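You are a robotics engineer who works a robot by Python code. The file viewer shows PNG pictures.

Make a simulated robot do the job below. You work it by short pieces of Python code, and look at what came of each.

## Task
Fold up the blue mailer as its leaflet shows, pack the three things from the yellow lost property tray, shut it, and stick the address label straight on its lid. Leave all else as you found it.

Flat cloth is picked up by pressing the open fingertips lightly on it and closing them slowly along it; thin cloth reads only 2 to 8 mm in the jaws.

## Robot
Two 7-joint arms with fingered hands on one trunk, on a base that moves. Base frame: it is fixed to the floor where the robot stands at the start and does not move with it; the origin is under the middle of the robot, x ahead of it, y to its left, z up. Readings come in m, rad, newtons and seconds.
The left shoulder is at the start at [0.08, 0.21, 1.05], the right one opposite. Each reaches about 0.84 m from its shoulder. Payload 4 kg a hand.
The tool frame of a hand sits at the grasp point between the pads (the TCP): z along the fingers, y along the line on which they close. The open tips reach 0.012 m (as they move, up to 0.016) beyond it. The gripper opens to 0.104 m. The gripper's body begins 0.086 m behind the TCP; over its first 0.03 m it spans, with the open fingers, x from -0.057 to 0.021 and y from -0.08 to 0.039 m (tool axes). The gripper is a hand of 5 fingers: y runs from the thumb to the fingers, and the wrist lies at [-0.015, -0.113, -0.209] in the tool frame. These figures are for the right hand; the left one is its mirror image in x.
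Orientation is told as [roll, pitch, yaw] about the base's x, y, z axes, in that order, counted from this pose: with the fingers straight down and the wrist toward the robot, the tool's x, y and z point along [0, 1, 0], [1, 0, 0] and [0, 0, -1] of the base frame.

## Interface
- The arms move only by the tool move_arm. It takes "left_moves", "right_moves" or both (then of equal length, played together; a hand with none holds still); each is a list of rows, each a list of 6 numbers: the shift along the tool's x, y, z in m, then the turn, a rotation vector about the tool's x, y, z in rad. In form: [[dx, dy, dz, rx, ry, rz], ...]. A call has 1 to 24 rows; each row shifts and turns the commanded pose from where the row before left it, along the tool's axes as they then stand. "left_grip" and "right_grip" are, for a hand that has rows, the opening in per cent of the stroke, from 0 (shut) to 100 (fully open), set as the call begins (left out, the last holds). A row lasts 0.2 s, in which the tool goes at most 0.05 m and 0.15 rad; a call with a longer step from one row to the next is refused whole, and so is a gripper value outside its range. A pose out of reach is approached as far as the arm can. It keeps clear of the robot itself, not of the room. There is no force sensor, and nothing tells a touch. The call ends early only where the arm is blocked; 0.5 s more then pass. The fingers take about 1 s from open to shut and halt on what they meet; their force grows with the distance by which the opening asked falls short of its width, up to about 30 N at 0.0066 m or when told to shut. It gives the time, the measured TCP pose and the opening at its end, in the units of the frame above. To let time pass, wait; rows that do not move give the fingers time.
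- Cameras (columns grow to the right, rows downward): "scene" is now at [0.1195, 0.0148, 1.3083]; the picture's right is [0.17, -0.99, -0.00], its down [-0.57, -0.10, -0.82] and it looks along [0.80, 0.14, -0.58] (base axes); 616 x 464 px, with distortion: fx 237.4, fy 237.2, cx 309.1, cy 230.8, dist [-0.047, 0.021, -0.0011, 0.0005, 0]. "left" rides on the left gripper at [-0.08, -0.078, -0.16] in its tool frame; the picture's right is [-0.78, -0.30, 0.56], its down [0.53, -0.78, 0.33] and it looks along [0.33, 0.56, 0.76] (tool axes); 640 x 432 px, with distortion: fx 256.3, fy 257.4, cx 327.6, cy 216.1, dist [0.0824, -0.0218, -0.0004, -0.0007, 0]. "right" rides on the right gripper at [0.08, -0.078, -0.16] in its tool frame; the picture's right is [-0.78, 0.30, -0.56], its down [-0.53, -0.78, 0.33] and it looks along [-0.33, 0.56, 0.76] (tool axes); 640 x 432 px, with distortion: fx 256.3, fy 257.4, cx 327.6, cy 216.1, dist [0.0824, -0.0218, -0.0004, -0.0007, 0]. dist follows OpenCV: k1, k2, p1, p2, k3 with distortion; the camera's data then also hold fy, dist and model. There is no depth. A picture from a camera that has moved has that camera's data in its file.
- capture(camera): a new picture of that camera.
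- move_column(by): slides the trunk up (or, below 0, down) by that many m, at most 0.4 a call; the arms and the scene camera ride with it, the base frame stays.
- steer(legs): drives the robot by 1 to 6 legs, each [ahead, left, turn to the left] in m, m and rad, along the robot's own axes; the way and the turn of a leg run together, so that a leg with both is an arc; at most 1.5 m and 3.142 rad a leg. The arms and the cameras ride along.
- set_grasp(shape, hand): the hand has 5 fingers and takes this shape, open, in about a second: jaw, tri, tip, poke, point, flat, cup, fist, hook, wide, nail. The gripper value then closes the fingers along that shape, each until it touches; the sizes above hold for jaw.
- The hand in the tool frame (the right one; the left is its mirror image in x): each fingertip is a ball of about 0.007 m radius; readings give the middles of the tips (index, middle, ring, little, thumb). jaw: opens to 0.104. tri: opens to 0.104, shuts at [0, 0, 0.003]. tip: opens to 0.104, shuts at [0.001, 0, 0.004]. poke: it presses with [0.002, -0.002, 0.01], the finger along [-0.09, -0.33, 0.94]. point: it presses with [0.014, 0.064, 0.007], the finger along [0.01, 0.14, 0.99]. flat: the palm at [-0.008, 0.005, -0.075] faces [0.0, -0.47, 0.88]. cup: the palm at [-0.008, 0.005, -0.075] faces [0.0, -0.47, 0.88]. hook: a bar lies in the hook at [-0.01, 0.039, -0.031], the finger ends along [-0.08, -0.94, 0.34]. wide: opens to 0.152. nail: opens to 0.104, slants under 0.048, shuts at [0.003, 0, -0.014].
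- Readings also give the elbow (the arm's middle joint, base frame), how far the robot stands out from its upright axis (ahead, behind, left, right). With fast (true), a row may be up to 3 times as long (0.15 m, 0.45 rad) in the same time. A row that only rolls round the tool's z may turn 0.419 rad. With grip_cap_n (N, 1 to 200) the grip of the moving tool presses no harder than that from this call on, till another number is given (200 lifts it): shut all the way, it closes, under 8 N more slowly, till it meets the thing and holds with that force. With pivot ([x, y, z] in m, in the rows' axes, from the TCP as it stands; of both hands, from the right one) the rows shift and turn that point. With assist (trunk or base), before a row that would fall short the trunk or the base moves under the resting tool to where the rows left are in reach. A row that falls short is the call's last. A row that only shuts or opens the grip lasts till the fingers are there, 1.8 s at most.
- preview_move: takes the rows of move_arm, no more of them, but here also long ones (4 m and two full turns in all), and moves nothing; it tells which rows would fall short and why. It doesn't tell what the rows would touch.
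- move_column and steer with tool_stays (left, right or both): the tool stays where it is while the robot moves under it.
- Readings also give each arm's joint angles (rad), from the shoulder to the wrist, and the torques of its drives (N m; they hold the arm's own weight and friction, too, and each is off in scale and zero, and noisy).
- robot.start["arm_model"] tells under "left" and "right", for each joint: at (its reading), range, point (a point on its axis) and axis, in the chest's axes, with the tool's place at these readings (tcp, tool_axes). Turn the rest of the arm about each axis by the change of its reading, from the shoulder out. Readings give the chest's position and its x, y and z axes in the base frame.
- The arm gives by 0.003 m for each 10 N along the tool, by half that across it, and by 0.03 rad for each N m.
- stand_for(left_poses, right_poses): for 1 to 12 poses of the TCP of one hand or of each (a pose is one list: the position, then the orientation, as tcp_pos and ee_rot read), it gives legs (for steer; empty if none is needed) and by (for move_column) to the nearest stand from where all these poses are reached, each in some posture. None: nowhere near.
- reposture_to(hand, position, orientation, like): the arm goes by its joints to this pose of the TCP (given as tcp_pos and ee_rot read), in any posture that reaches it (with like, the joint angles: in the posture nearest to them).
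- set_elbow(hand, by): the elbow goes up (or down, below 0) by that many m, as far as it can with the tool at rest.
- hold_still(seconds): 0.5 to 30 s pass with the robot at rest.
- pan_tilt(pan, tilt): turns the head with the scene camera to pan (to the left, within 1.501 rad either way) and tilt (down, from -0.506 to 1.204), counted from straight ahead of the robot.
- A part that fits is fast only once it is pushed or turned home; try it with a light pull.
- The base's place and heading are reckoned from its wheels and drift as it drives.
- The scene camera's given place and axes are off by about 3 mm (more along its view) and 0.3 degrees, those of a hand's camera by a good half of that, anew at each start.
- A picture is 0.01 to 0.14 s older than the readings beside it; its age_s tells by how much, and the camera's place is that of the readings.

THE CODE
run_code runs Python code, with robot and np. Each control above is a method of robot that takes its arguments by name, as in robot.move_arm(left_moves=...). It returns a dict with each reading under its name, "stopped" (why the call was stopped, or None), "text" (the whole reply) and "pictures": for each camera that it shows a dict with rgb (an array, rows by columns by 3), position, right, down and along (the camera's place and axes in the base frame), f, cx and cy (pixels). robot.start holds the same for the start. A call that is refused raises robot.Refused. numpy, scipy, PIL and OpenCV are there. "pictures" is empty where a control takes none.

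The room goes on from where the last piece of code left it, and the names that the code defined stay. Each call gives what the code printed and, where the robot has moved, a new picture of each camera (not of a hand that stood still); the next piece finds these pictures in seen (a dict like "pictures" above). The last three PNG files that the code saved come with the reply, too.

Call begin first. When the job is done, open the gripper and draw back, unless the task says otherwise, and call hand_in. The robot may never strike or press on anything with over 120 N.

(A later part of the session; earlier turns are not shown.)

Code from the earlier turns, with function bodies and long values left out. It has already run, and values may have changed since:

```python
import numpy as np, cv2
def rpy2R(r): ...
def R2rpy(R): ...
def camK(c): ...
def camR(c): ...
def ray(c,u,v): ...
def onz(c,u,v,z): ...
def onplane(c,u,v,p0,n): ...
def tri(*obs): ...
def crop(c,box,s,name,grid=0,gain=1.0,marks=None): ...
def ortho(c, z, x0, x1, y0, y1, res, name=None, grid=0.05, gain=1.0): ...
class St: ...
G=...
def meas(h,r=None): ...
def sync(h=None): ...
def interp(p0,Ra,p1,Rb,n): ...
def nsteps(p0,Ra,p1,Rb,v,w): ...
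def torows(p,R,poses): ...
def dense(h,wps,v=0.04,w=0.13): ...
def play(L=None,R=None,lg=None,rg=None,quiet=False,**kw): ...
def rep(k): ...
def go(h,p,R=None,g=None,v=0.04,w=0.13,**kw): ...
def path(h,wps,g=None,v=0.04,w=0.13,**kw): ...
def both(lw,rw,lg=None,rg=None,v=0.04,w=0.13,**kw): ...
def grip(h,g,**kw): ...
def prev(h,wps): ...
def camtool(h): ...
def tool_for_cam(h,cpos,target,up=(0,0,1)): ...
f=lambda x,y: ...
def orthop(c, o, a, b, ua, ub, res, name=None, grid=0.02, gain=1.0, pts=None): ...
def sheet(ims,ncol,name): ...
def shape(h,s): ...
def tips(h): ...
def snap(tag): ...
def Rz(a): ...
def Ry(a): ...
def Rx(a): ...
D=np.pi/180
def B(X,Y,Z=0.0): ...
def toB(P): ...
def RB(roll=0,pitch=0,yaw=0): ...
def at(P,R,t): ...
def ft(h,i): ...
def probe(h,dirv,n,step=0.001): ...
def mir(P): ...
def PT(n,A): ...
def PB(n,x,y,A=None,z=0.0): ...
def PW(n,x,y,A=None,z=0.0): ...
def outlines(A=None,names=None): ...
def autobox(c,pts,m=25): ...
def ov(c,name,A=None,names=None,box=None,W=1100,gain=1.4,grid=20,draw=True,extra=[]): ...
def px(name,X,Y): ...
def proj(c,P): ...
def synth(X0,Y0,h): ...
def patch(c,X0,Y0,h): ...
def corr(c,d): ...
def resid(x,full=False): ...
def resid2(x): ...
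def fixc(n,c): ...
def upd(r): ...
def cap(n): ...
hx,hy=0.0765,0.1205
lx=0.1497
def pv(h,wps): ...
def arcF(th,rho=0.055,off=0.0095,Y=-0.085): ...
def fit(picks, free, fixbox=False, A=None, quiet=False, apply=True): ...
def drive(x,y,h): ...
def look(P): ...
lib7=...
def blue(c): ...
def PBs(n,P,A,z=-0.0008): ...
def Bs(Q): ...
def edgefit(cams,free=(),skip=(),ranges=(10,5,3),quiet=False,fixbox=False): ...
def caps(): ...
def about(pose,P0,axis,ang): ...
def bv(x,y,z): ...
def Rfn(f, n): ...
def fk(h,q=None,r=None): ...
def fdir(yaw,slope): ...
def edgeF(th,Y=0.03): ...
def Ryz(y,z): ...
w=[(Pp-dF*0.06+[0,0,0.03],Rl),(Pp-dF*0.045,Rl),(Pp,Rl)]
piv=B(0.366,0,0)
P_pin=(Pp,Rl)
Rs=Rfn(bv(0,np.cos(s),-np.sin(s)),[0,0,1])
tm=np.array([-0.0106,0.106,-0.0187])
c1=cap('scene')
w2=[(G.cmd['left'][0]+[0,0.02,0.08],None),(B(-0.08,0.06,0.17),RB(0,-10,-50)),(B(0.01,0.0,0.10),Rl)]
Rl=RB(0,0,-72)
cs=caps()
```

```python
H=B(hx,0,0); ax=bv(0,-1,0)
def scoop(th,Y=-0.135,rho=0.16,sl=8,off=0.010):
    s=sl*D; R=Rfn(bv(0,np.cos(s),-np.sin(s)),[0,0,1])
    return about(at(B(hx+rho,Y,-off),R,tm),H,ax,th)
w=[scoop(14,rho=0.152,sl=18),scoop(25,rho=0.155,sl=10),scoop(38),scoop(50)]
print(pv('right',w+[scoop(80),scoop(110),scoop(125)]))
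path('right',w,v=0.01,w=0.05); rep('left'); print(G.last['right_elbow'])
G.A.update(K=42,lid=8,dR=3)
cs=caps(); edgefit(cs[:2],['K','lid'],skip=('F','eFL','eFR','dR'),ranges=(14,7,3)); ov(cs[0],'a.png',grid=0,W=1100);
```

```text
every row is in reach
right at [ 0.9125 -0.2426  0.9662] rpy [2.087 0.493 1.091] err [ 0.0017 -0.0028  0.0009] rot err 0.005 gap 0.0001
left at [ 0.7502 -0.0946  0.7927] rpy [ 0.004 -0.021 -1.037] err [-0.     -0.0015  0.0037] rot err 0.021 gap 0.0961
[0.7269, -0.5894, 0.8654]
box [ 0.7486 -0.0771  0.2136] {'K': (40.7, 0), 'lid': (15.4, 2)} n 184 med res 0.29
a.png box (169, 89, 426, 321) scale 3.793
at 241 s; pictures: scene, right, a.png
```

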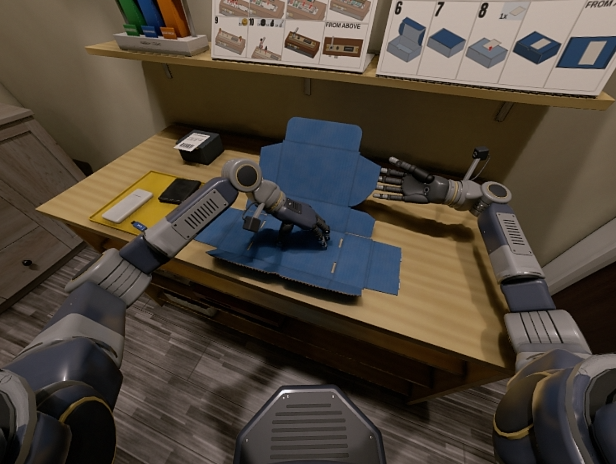

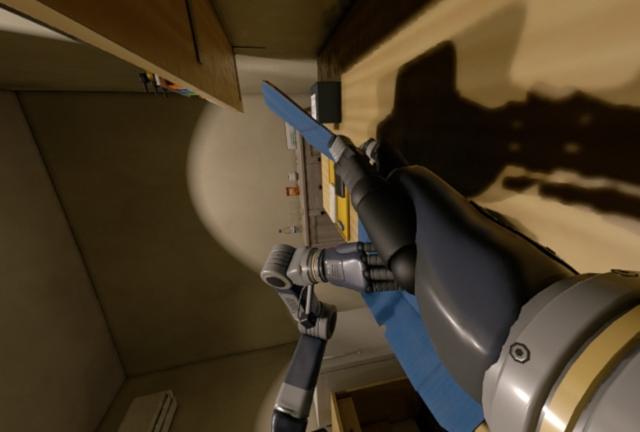

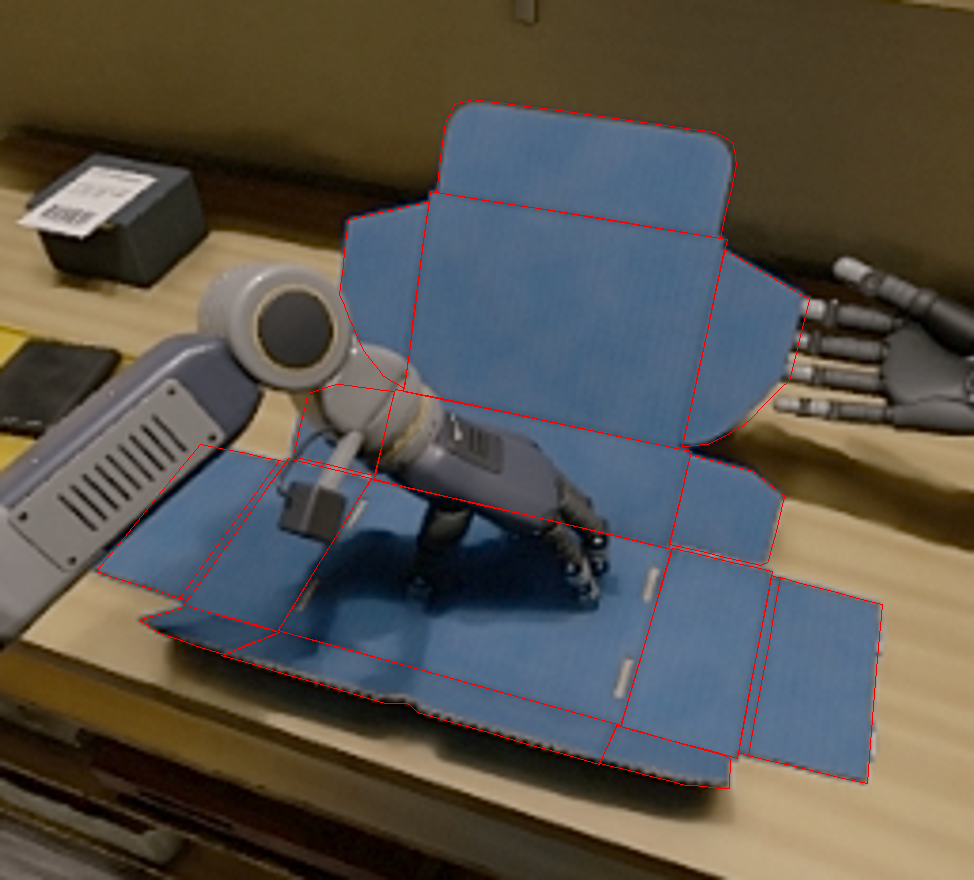

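```python
r=upd(robot.set_elbow(hand='right',by=0.08)); print(r['right_elbow']); sync('right')
def pushK(th,Y=-0.06,rho=0.075,a=25,s=8,off=0.010):
    a=a*D; s=s*D
    R=Rfn(bv(-np.sin(a)*np.cos(s),np.cos(a)*np.cos(s),np.sin(s)),[0,0,1])
    return about(at(B(hx+rho,Y,-off),R,tm),H,ax,th)
path('right',[scoop(38),scoop(25,sl=10),scoop(16,rho=0.155,sl=15)],v=0.015,w=0.06); print(G.last['right_elbow'])
G.A.update(K=20,lid=0,dR=0)
cs=caps(); edgefit(cs[:2],['K','lid'],skip=('F','eFL','eFR','dR'),ranges=(14,7,3)); ov(cs[0],'a.png',grid=0,W=1100);
```

```text
[0.7468, -0.6365, 0.9345]
right at [ 0.9928 -0.2088  0.9117] rpy [2.696 0.886 1.431] err [-0.0013  0.0014 -0.0005] rot err 0.008 gap 0.096
[0.7656, -0.5679, 0.9091]
box [ 0.7484 -0.077   0.2146] {'K': (21.3, 0), 'lid': (-0.5, 3)} n 188 med res 0.46
a.png box (169, 115, 426, 321) scale 4.272
at 248 s; pictures: scene, right, a.png
```

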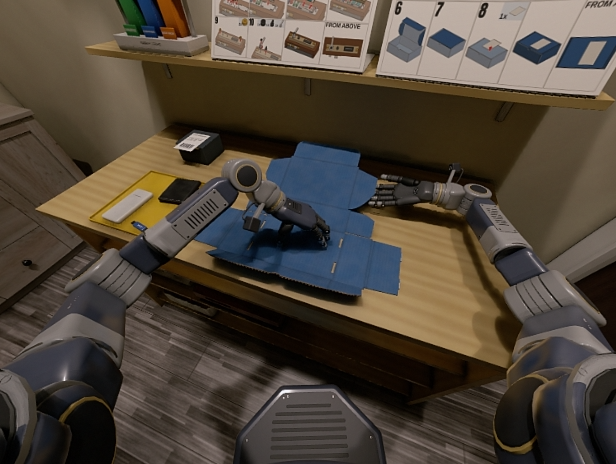

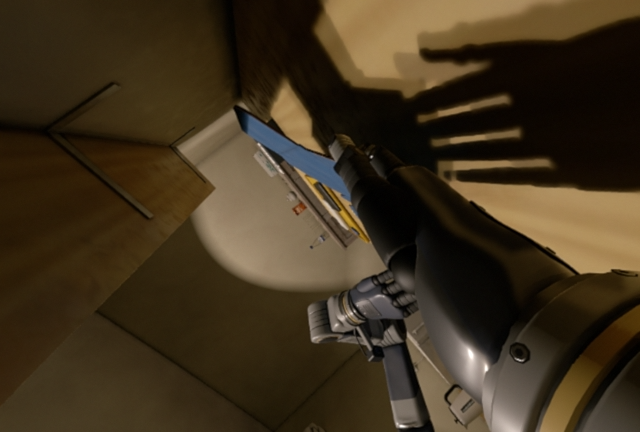

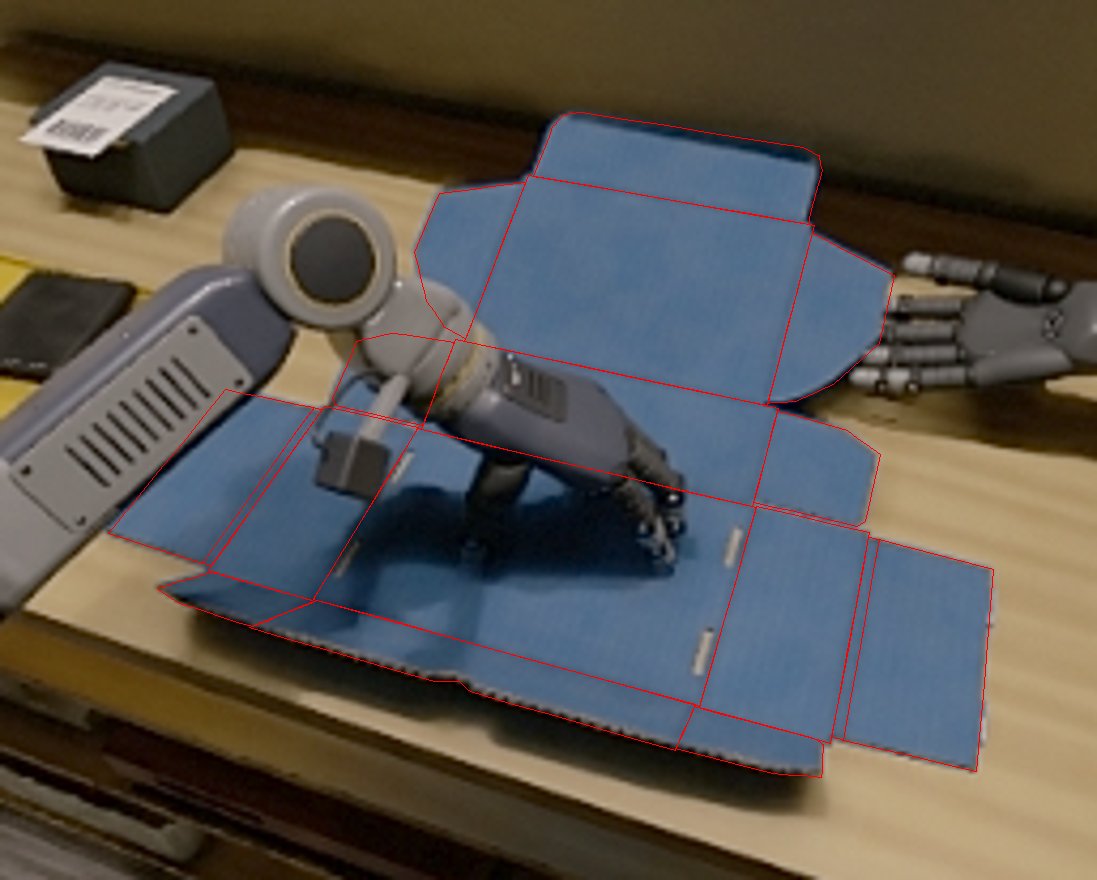

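```python
path('right',[scoop(25,sl=10,rho=0.15),scoop(38,rho=0.15),scoop(50,rho=0.148,sl=4,Y=-0.13),scoop(65,rho=0.145,sl=0,Y=-0.13),scoop(80,rho=0.145,sl=0,Y=-0.13)],v=0.012,w=0.06); print(G.last['right_elbow']); rep('left')
G.A.update(K=72,lid=13,dR=0)
cs=caps(); edgefit(cs[:2],['K','lid'],skip=('F','eFL','eFR','dR'),ranges=(14,7,3)); ov(cs[0],'a.png',grid=0,W=900);
path('right',[scoop(60,rho=0.145,sl=0,Y=-0.13),scoop(42,rho=0.145,sl=0,Y=-0.13)],v=0.015,w=0.06); print(G.last['right_elbow'])
G.A.update(K=52,lid=0,dR=0)
cs=caps(); edgefit(cs[:2],['K','lid'],skip=('F','eFL','eFR','dR'),ranges=(14,7,3)); ov(cs[0],'b.png',grid=0,W=900);
```

```text
STOPPED: stopped in row 21 (right hand): the arm was blocked; the commanded pose is now the measured one
right at [ 0.824  -0.2634  0.9528] rpy [1.7   0.122 1.107] err [0. 0. 0.] rot err 0.000 gap 0.096
[0.7009, -0.6033, 0.8406]
left at [ 0.7502 -0.0951  0.7946] rpy [ 0.006 -0.033 -1.037] err [-0.     -0.002   0.0056] rot err 0.034 gap 0.0947
box [ 0.7429 -0.0801  0.1664] {'K': (72.8, 1), 'lid': (3.4, 1)} n 179 med res 0.40
a.png box (170, 84, 427, 327) scale 2.963
right at [ 0.9234 -0.2582  0.9275] rpy [2.299 0.455 1.258] err [ 0.0003 -0.0011 -0.0023] rot err 0.006 gap 0.096
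[0.7257, -0.5693, 0.8557]
box [ 0.727  -0.0827  0.0621] {'K': (37.7, 0), 'lid': (4.0, 3)} n 178 med res 0.32
b.png box (171, 101, 428, 345) scale 2.951
at 261 s; pictures: scene, right, a.png, b.png
```

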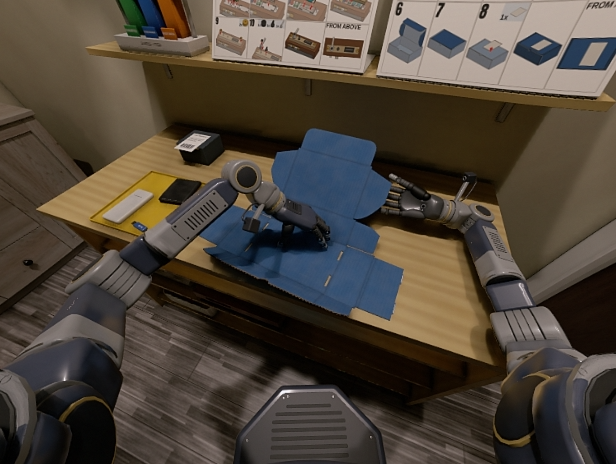

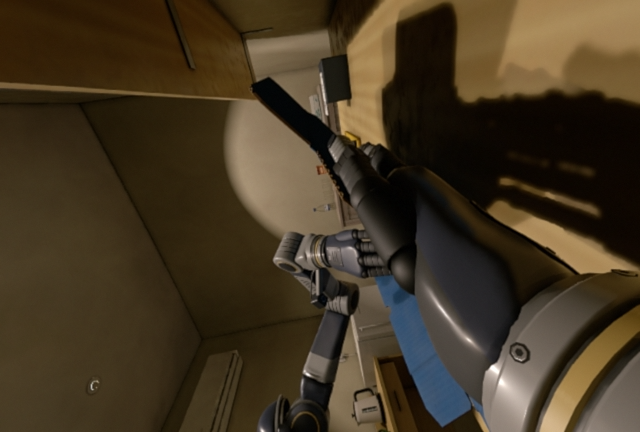

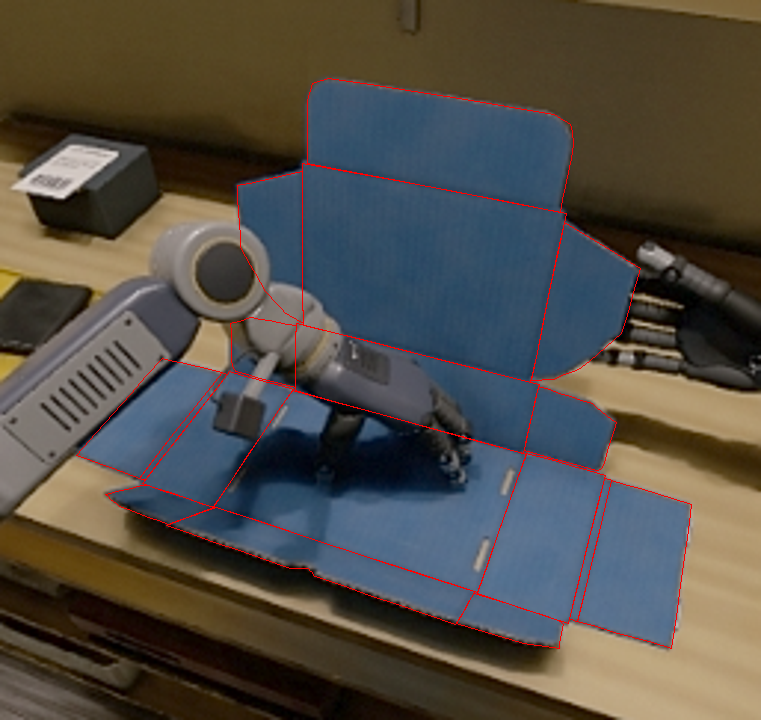

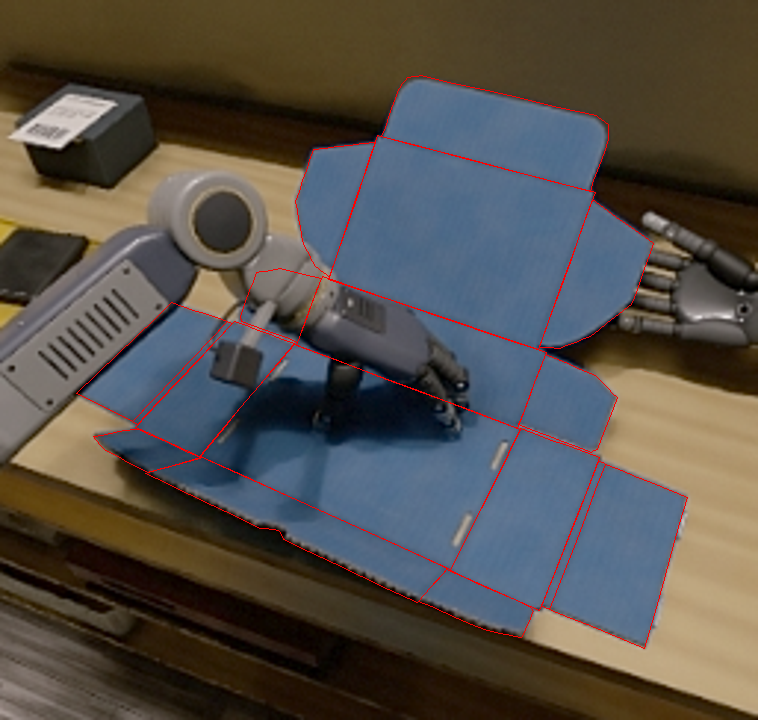

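```python
lib8=r'''
def overtable(P,m=0.07): return P[0]>0.5843-0.1908*P[1]-m and -0.70-m<P[1]<0.78+m
def elb(h):
    e=np.array(G.last[h+'_elbow']); w=fk(h)[2][5]; pts=[e+(w-e)*t for t in np.linspace(0,0.6,5)]
    return min([p[2] for p in pts if overtable(p)]+[9])
def gplay(L=None,R=None,lg=None,rg=None,chunk=6,zmin=0.905,quiet=False,**kw):
    P={k:list(v) for k,v in(('left',L),('right',R)) if v is not None}; n=max(len(v) for v in P.values())
    for i in range(0,n,chunk):
        for k in P:
            if elb(k)<zmin:
                e0=elb(k); upd(robot.set_elbow(hand=k,by=0.06)); print(k,'elbow %.3f -> %.3f'%(e0,elb(k)))
                if elb(k)<zmin-0.025: print('ELBOW LOW, halt'); return None
        a={k:P[k][i:i+chunk] for k in P}
        r=play(L=a.get('left'),R=a.get('right'),lg=lg if i==0 else None,rg=rg if i==0 else None,quiet=True,**kw)
        if r.get('stopped'): break
    if not quiet:
        for k in P: rep(k); print('  elbow',G.last[k+'_elbow'])
    return r
def gpath(h,wps,g=None,v=0.03,w=0.1,**kw):
    d=dense(h,wps,v,w)
    return gplay(L=d,lg=g,**kw) if h=='left' else gplay(R=d,rg=g,**kw)
'''
open('lib8.py','w').write(lib8); exec(lib8)
go('left',G.cmd['left'][0]+bv(-0.02,0,0.06),v=0.02)
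go('right',G.cmd['right'][0]+bv(0.005,-0.06,0.03),v=0.02); print(G.last['right_elbow'])
r=upd(robot.move_column(by=0.1,tool_stays='both')); sync(); print(r['right_elbow'],r['left_elbow'],r['trunk travel left (down, up)'])
look(B(0.05,0,0.05))
cs=caps(); edgefit(cs,['K','lid','dR'],skip=('F','eFL','eFR'),ranges=(14,7,3)); ov(cs[0],'a.png',grid=0,W=900);
```

```text
left at [ 0.7298 -0.097   0.8534] rpy [ 0.001 -0.026 -1.034] err [-0.0005 -0.0026  0.0044] rot err 0.026 gap 0.1012
right at [ 0.9328 -0.3175  0.9569] rpy [2.302 0.459 1.259] err [ 0.001  -0.0008 -0.0029] rot err 0.003 gap 0.096
[0.7253, -0.5962, 0.8645]
[0.7311, -0.5682, 0.9593] [0.3996, 0.0971, 0.9877] [-0.526, 0.314]
box [ 0.7275 -0.0824  0.0633] {'K': (38.2, 0), 'lid': (0.9, 4), 'dR': (3.0, 40)} n 242 med res 0.41
a.png box (190, 100, 422, 330) scale 3.130
at 268 s; pictures: scene, right, left, a.png
```

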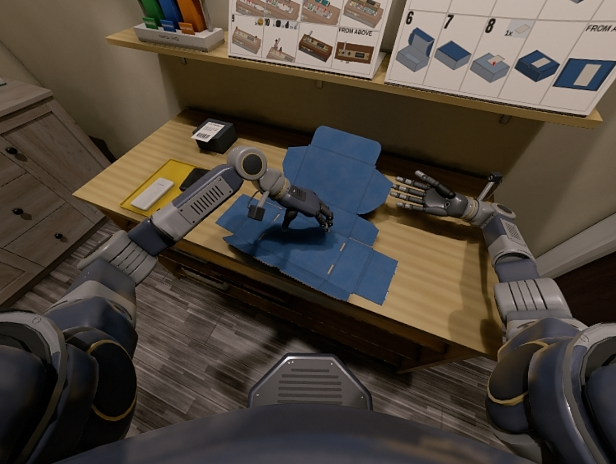

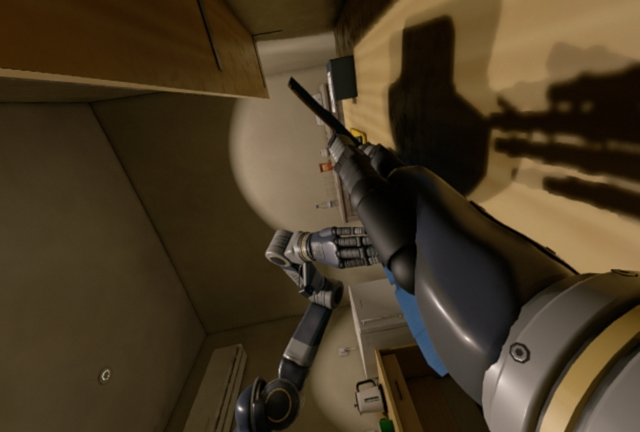

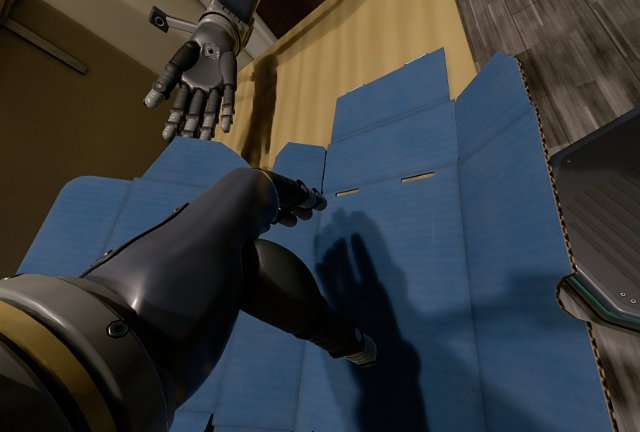

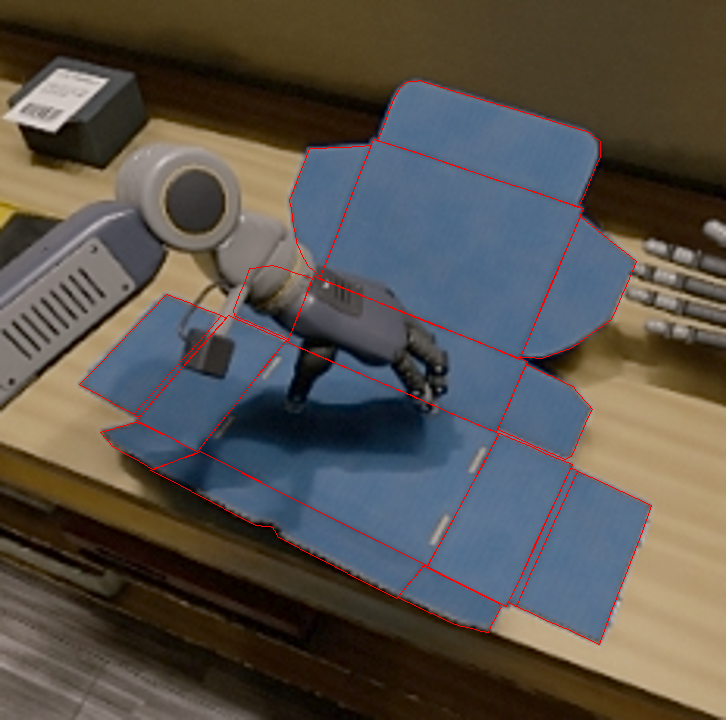

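```python
_play0=play
def play(*a,**k):
    r=_play0(*a,**k)
    if r.get('stopped'): sync()
    return r
H=B(hx,0,0); ax=bv(0,-1,0)
go('left',G.cmd['left'][0]+bv(-0.04,0.03,0.05),quiet=True); shape('left','flat')
tl=np.array([0.011,0.104,-0.017])
Rl=Rfn(fdir(-35,29),[0,0,-1])
wl=[at(B(0.03,-0.02,0.09),Rl,tl),at(B(0.057,-0.05,0.03),Rl,tl)]
wr=[pushK(33,Y=-0.2,rho=0.13,a=15,s=-3),pushK(27,Y=-0.19,rho=0.115,a=15,s=-3),pushK(27,Y=-0.06,rho=0.11,a=15,s=-3)]
wr2=[pushK(40,rho=0.11,a=15,s=0),pushK(55,rho=0.10,a=20,s=6),pushK(75,rho=0.085,a=25,s=10),pushK(95,rho=0.08,a=25,s=10),pushK(120,rho=0.08,a=25,s=10)]
print(pv('left',wl)); print(pv('right',wr+wr2))
gpath('left',wl); go('left',*at(B(0.057,-0.05,-0.003),Rl,tl),v=0.008); print(tips('left')[:,2],G.last['left_joint torques'])
gpath('right',wr)
cs=caps(); ov(cs[0],'a.png',grid=0,W=1000);
```

```text
every row is in reach
every row is in reach
left at [ 0.6964 -0.0874  0.7784] rpy [ 0.002 -0.17  -0.549] err [-0.0005 -0.0011  0.0002] rot err 0.005 gap 0.0001
  elbow [0.2809, 0.0348, 0.8997]
left at [ 0.6965 -0.0874  0.7474] rpy [ 0.004 -0.188 -0.547] err [-0.0004 -0.0011  0.0022] rot err 0.014 gap 0.0001
[0.7882 0.7884 0.7891 0.7932 0.8034] [-0.32, 4.93, 1.96, 4.06, 0.33, 0.29, -0.03]
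right elbow 0.895 -> 0.915
right at [ 0.8992 -0.1905  0.9117] rpy [2.498 0.749 1.452] err [-0.0006  0.0025 -0.0003] rot err 0.004 gap 0.096
  elbow [0.7364, -0.5449, 0.9523]
a.png box (190, 101, 422, 330) scale 3.493
at 279 s; pictures: scene, right, left, a.png
```

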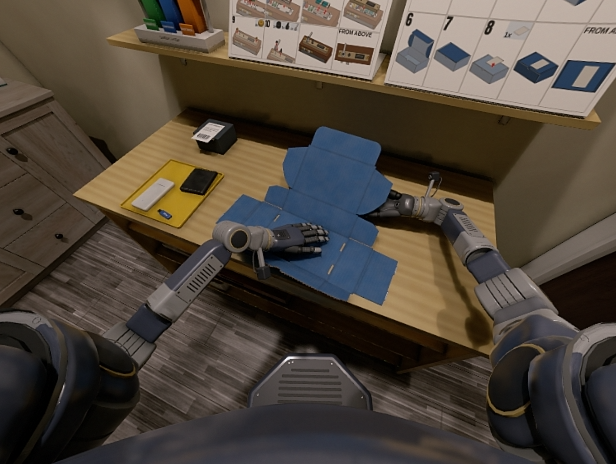

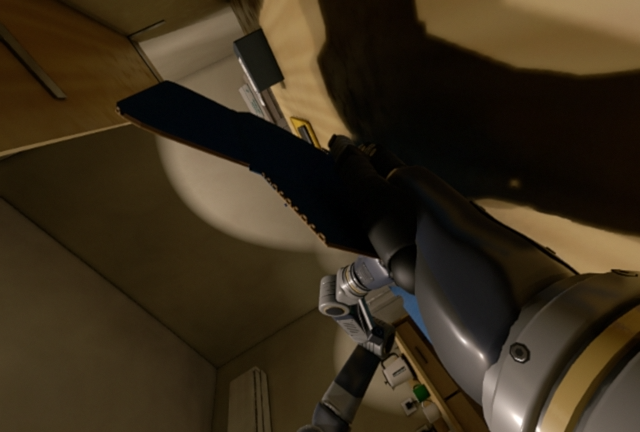

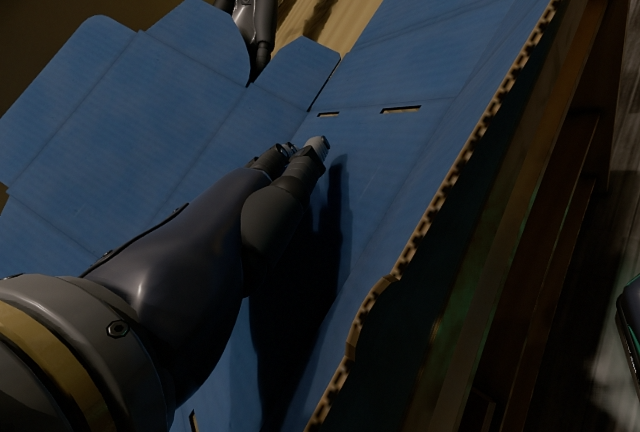

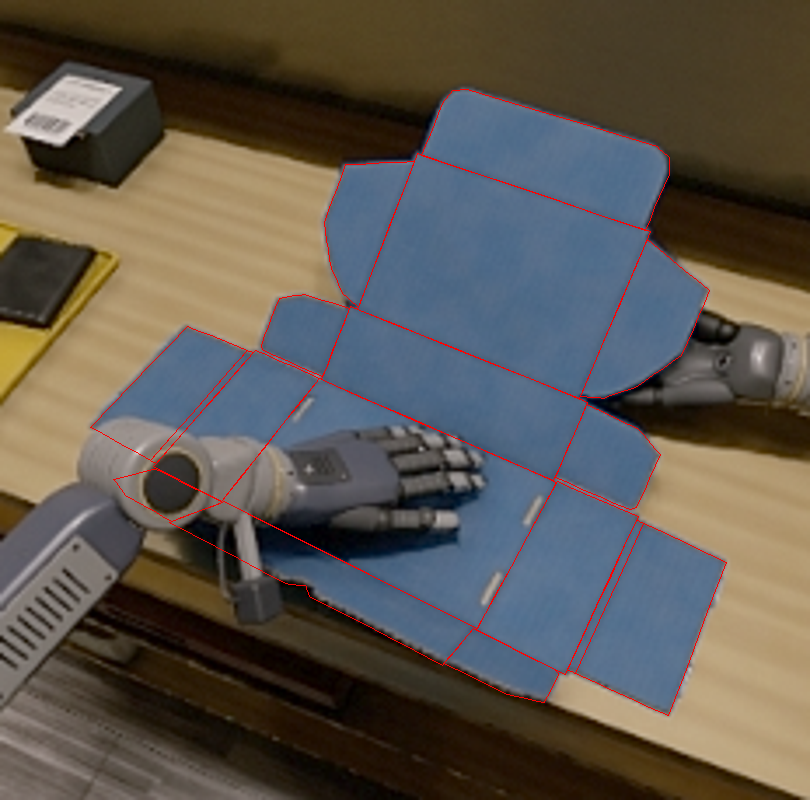

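```python
gpath('right',wr2[:4],v=0.01,w=0.05); rep('left')
G.A.update(K=90,lid=3,dR=3)
cs=caps(); edgefit(cs[:2],['K','lid'],skip=('F','eFL','eFR','dR'),ranges=(14,7,3)); ov(cs[0],'a.png',grid=0,W=1000);
```

```text
right elbow 0.898 -> 0.911
right at [ 0.7435 -0.2116  0.9044] rpy [1.271 0.329 1.057] err [-0.0004  0.0013  0.0019] rot err 0.004 gap 0.096
  elbow [0.7011, -0.637, 0.9702]
left at [ 0.6972 -0.0865  0.7472] rpy [ 0.004 -0.192 -0.549] err [ 0.0003 -0.0002  0.002 ] rot err 0.018 gap 0.096
box [ 0.7285 -0.0826  0.0662] {'K': (96.3, 2), 'lid': (1.9, 3)} n 158 med res 0.42
a.png box (190, 115, 422, 329) scale 3.738
at 287 s; pictures: scene, right, a.png
```

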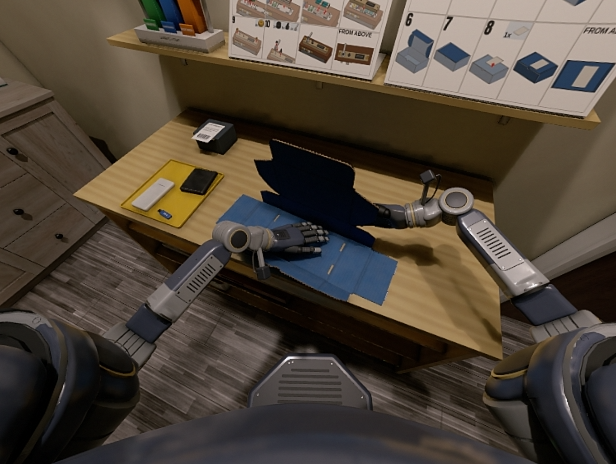

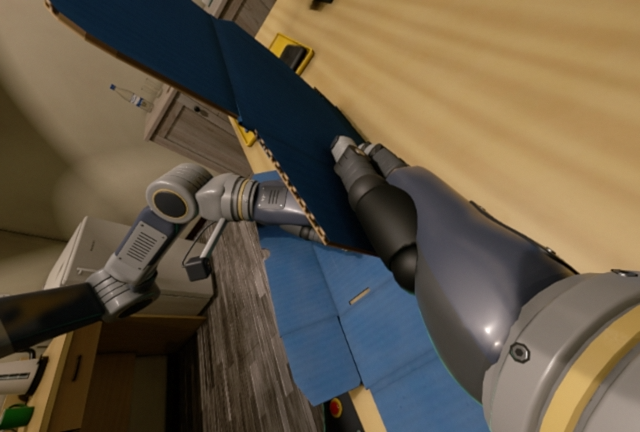

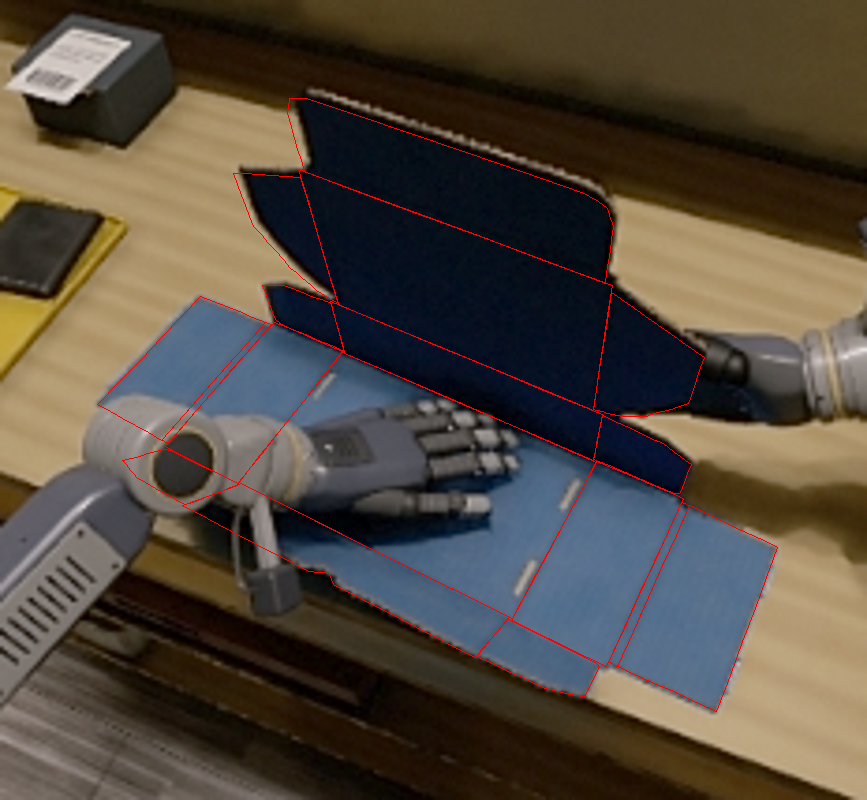

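```python
pk=lambda t:pushK(t,rho=0.08,a=25,s=10)
gpath('right',[pk(105),pk(115)],v=0.01,w=0.05); upd(robot.hold_still(seconds=3))
G.A.update(K=113,lid=3)
cs=caps(); ov(cs[0],'a.png',grid=0,W=800);
gpath('right',[pk(95),pk(68)],v=0.015,w=0.08)
G.A.update(K=88,lid=1,dR=3)
cs=caps(); edgefit(cs,['K','lid','dR'],skip=('F','eFL','eFR'),ranges=(14,7,3)); ov(cs[0],'b.png',grid=0,W=900); ov(cs[2],'c.png',grid=0,W=900);
```

```text
right at [ 0.7051 -0.2137  0.8746] rpy [0.978 0.131 0.99 ] err [-0.0015  0.0013  0.0015] rot err 0.004 gap 0.096
  elbow [0.6655, -0.6611, 0.9565]
a.png box (190, 146, 422, 329) scale 3.448
right at [ 0.8037 -0.2081  0.922 ] rpy [1.734 0.552 1.263] err [-0.0023  0.0006  0.0002] rot err 0.003 gap 0.096
  elbow [0.7375, -0.5869, 0.9749]
box [ 0.7275 -0.0834  0.0623] {'K': (79.2, 0), 'lid': (2.4, 7), 'dR': (9.4, 25)} n 261 med res 0.46
b.png box (190, 97, 422, 330) scale 3.090
c.png box (6, 8, 625, 432) scale 1.454
at 297 s; pictures: scene, right, a.png, b.png, c.png
```

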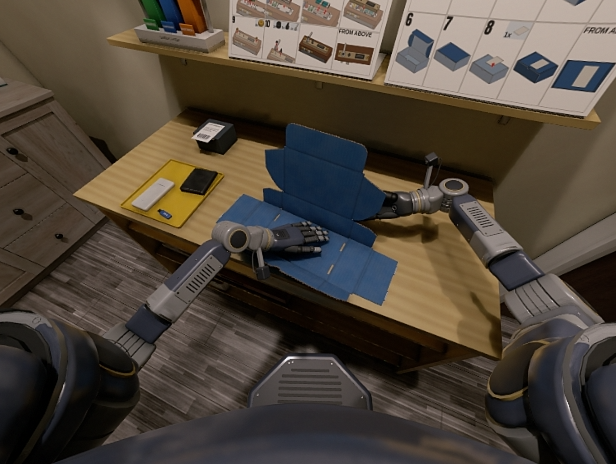

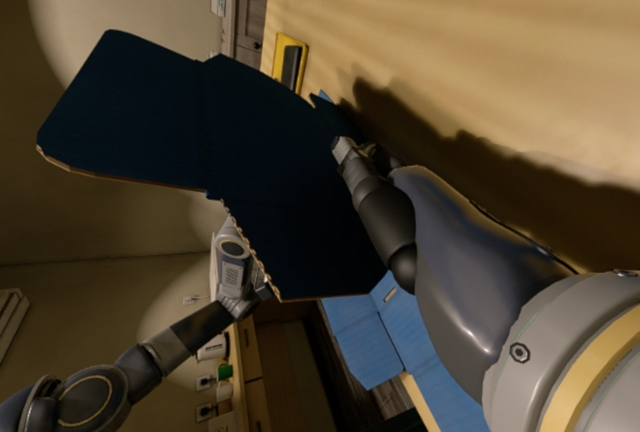

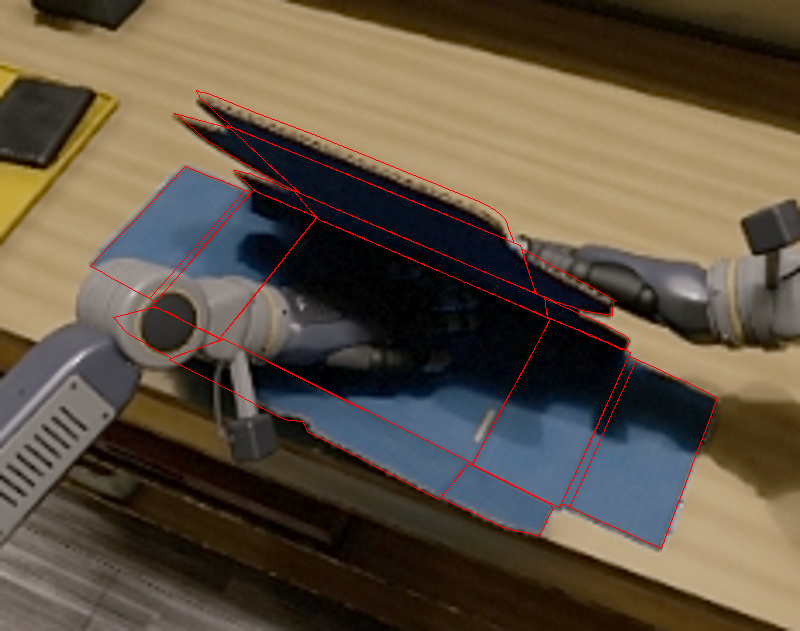

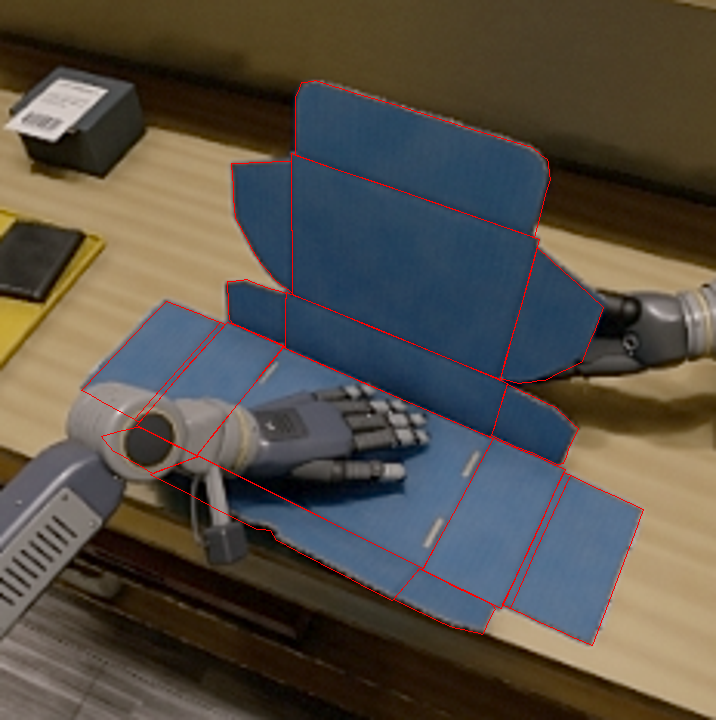

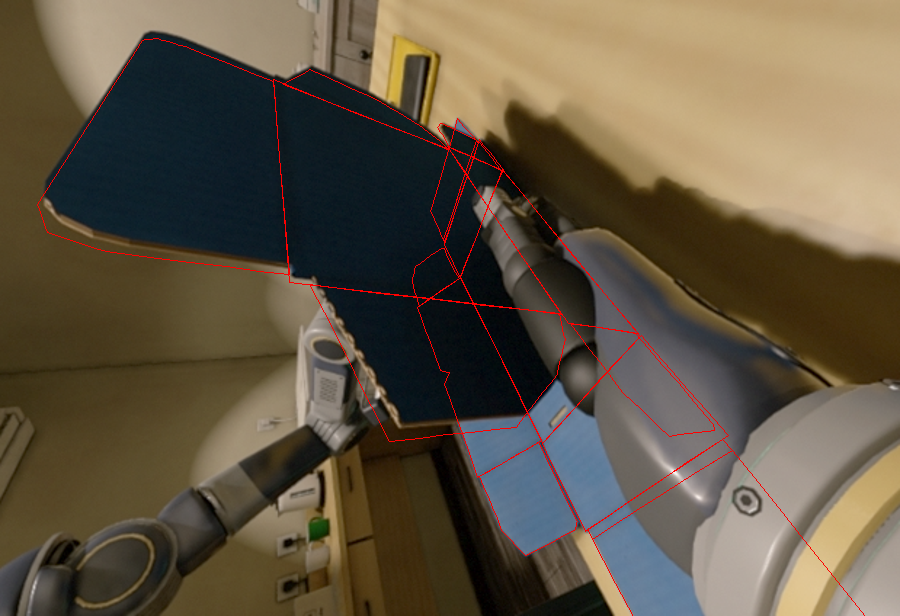

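```python
gpath('right',[pk(95),pk(110),pk(123)],v=0.012,w=0.06); upd(robot.hold_still(seconds=15))
G.A.update(K=122,lid=3)
cs=caps(); ov(cs[0],'a.png',grid=0,W=800);
gpath('right',[pk(100),pk(72)],v=0.015,w=0.08)
G.A.update(K=89,lid=2,dR=5)
cs=caps(); edgefit(cs[:2],['K','lid','dR'],skip=('F','eFL','eFR'),ranges=(14,7,3)); ov(cs[0],'b.png',grid=0,W=900);
```

```text
right at [ 0.6941 -0.2163  0.8572] rpy [0.867 0.041 0.98 ] err [-0.002   0.0008  0.001 ] rot err 0.005 gap 0.096
  elbow [0.6478, -0.6728, 0.9493]
a.png box (190, 164, 422, 330) scale 3.448
right at [ 0.7956 -0.2098  0.9189] rpy [1.659 0.516 1.225] err [-0.0003  0.001  -0.0006] rot err 0.009 gap 0.0001
  elbow [0.7311, -0.5957, 0.9719]
box [ 0.7335 -0.0806  0.0166] {'K': (101.3, 2), 'lid': (-2.3, 2), 'dR': (-1.0, 24)} n 188 med res 0.40
b.png box (193, 116, 422, 331) scale 3.349
at 320 s; pictures: scene, right, left, a.png, b.png
```

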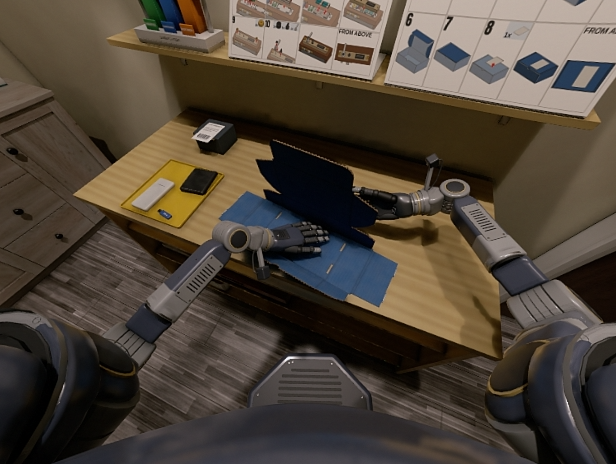

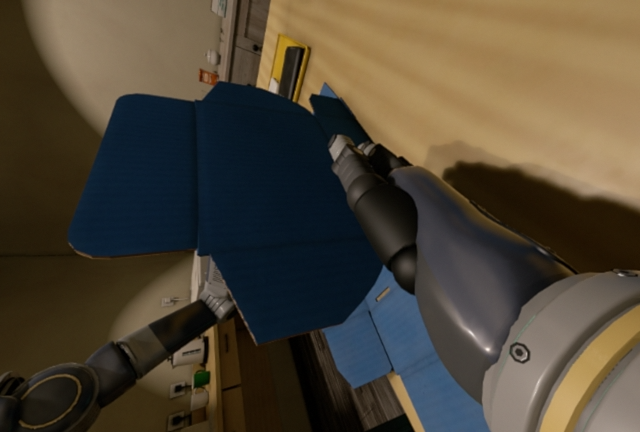

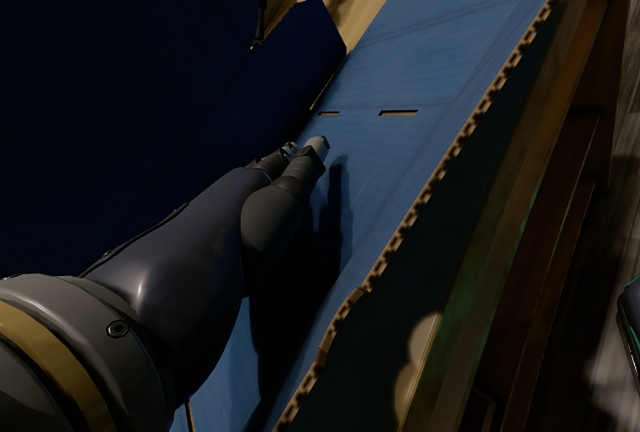

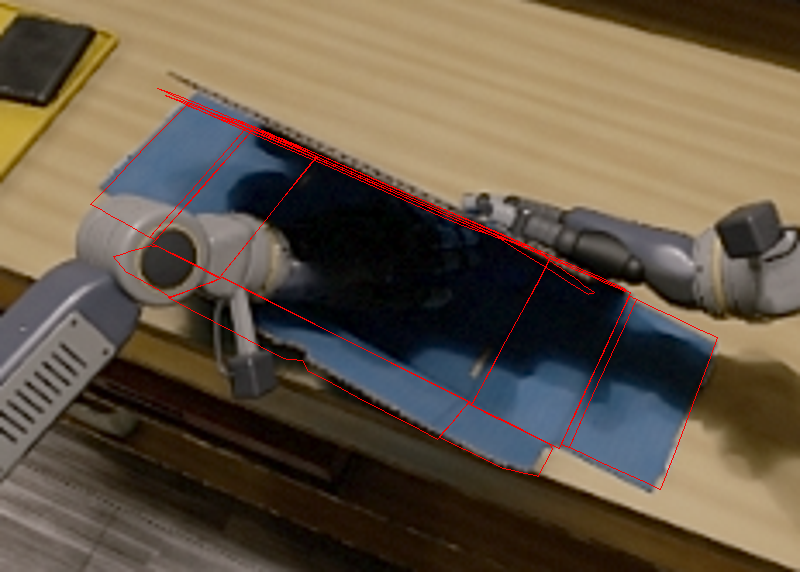

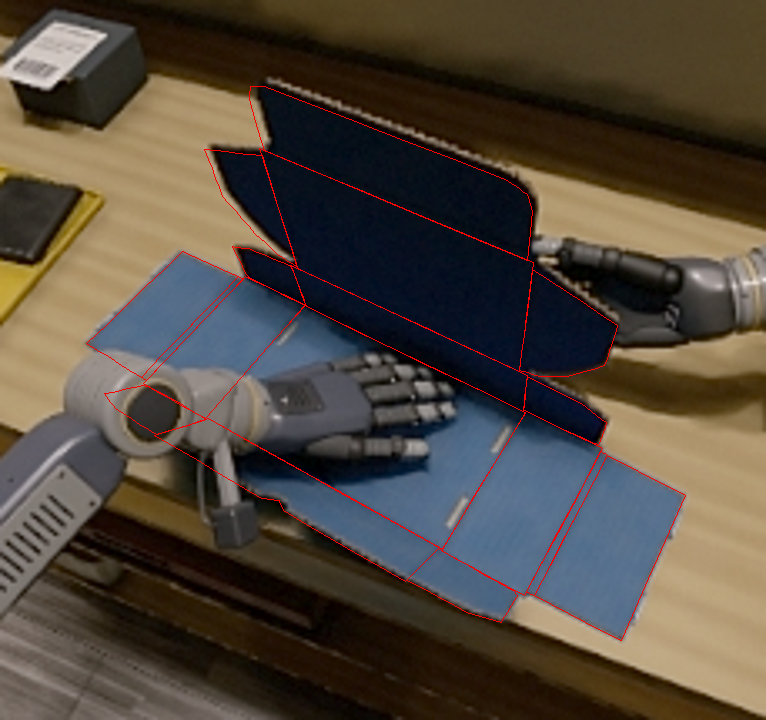

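```python
src=lib7[lib7.index('def edgefit'):lib7.index('def caps')]
old=src[src.index("                        ds=np.arange"):src.index("                        ob.append")]
new='''                        ds=np.arange(-rg-2.5,rg+2.51,0.25); xy=[p[1]+ds*nr[1],p[0]+ds*nr[0]]; v=map_coordinates(bl,xy,order=1); l=map_coordinates(c['lin'],xy,order=1)
                        g=l[:-18]-l[18:]; g=np.where((v[:-18]>0.24)&(v[18:]<0.0),g,0)*np.exp(-(ds[9:-9]/(2*rg))**2); j=g.argmax()
                        if g[j]<12: continue
                        mid=(l[j]+l[j+18])/2; w=l[j:j+19]; jj=np.argmax(w<mid); d=ds[j+jj-1]+0.25*(w[jj-1]-mid)/(w[jj-1]-w[jj])
'''
lib9='''
def blue(c):
    if 'lin' not in c:
        a=cv2.GaussianBlur(c['rgb'].astype(np.float32),(0,0),0.6); c['blue']=(a[...,2]-a[...,0])/(a[...,2]+a[...,0]+5); c['lin']=a[...,2]-a[...,0]
    return c['blue']
'''+src.replace(old,new)
open('lib9.py','w').write(lib9); exec(lib9)
G.A.update(K=96,lid=1,dR=3)
edgefit(cs,['K','lid','dR','T'],skip=('F','eFL','eFR'),ranges=(14,7,3)); ov(cs[0],'b.png',grid=0,W=900); ov(cs[2],'c.png',grid=0,W=900);
```

```text
box [ 0.7343 -0.08    0.017 ] {'K': (97.9, 8), 'lid': (0.3, 6), 'dR': (6.4, 38), 'T': (0.8, 68)} n 319 med res 0.46
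b.png box (193, 114, 422, 331) scale 3.318
c.png box (41, 55, 610, 432) scale 1.582
at 320 s; pictures: b.png, c.png
```

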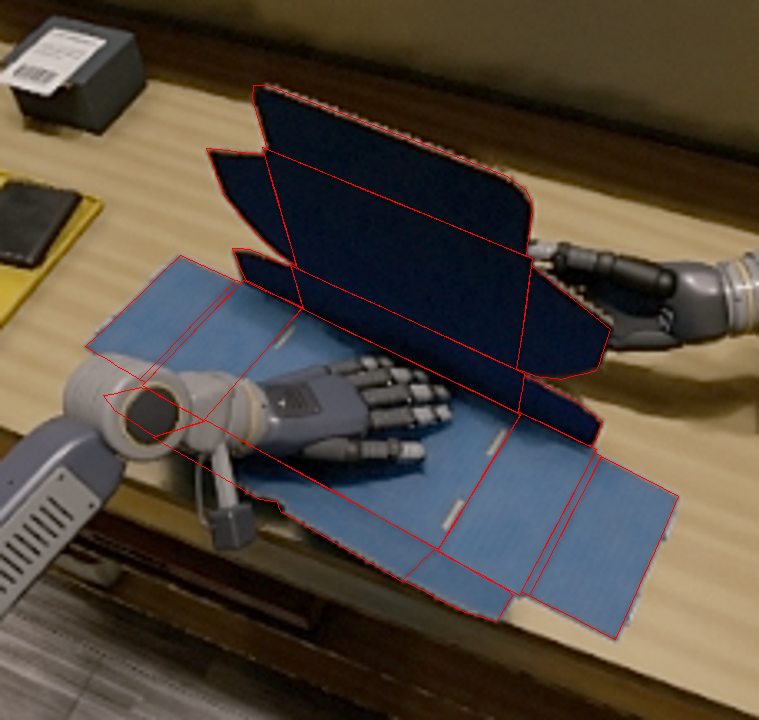

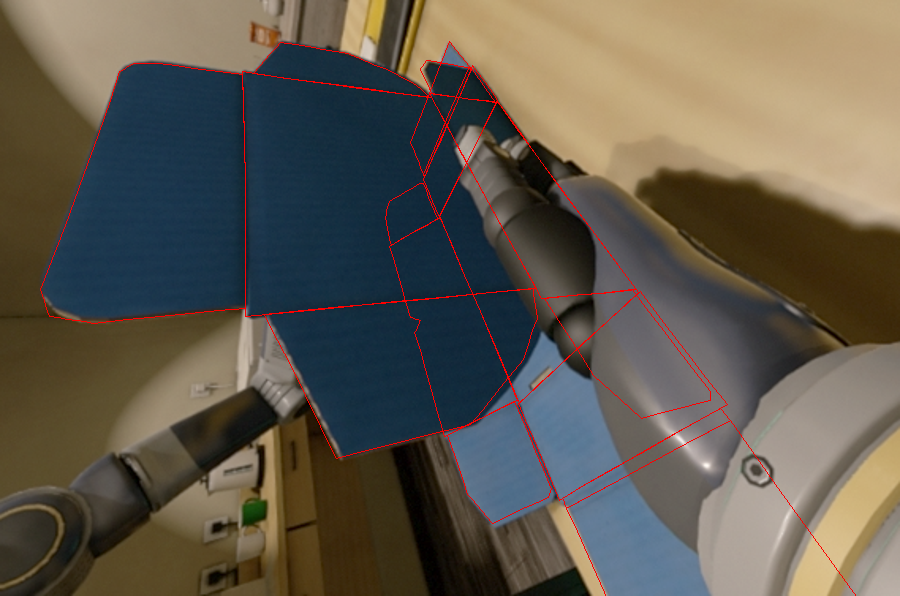

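```python
H=B(hx,0,0); ax=bv(0,-1,0)
inK=lambda t,Y=-0.085:pushK(t,Y=Y,rho=0.105,a=25,s=-10,off=-0.008)
w=[pushK(75,Y=-0.225,rho=0.10,a=25,s=5),inK(100,-0.235),inK(115,-0.225),inK(115)]
print(pv('right',w+[inK(76)]))
gpath('right',w)
gpath('right',[inK(100),inK(88),inK(77)],v=0.01,w=0.05)
G.A.update(K=79,lid=-2); cs=caps(); edgefit(cs,['K','lid','dR'],skip=('F','eFL','eFR'),ranges=(14,7,3));
gpath('right',[inK(90),inK(108)],v=0.015,w=0.08)
G.A.update(K=88,lid=0); cs=caps(); edgefit(cs,['K','lid','dR'],skip=('F','eFL','eFR'),ranges=(14,7,3)); ov(cs[0],'b.png',grid=0,W=900);
```

```text
right hand would fall short: row 3 (row 3: joint 1, 5 at its end (1 is at the shoulder); short by 0.011 m and 0.07 rad; another posture of the arm reaches the last pose; with assist the robot looks for a place from which the rows 
right at [ 0.6696 -0.2943  0.8717] rpy [ 0.995 -0.023  0.665] err [ 0.0058 -0.0823  0.006 ] rot err 0.054 gap 0.0001
  elbow [0.616, -0.7697, 1.1025]
right at [ 0.7572 -0.2916  0.9409] rpy [1.422 0.489 0.768] err [ 0.0109 -0.081   0.0008] rot err 0.047 gap 0.096
  elbow [0.6729, -0.7439, 1.1006]
box [ 0.7335 -0.081   0.0212] {'K': (76.5, 1), 'lid': (-1.1, 14), 'dR': (-2.3, 41)} n 316 med res 0.40
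right at [ 0.6819 -0.2936  0.8895] rpy [1.063 0.071 0.664] err [ 0.0068 -0.0817  0.0064] rot err 0.047 gap 0.096
  elbow [0.5928, -0.7709, 1.0648]
box [ 0.7334 -0.0819  0.0195] {'K': (84.3, 1), 'lid': (-1.7, 5), 'dR': (-3.4, 40)} n 277 med res 0.33
b.png box (193, 98, 422, 331) scale 3.090
at 334 s; pictures: scene, right, b.png
```

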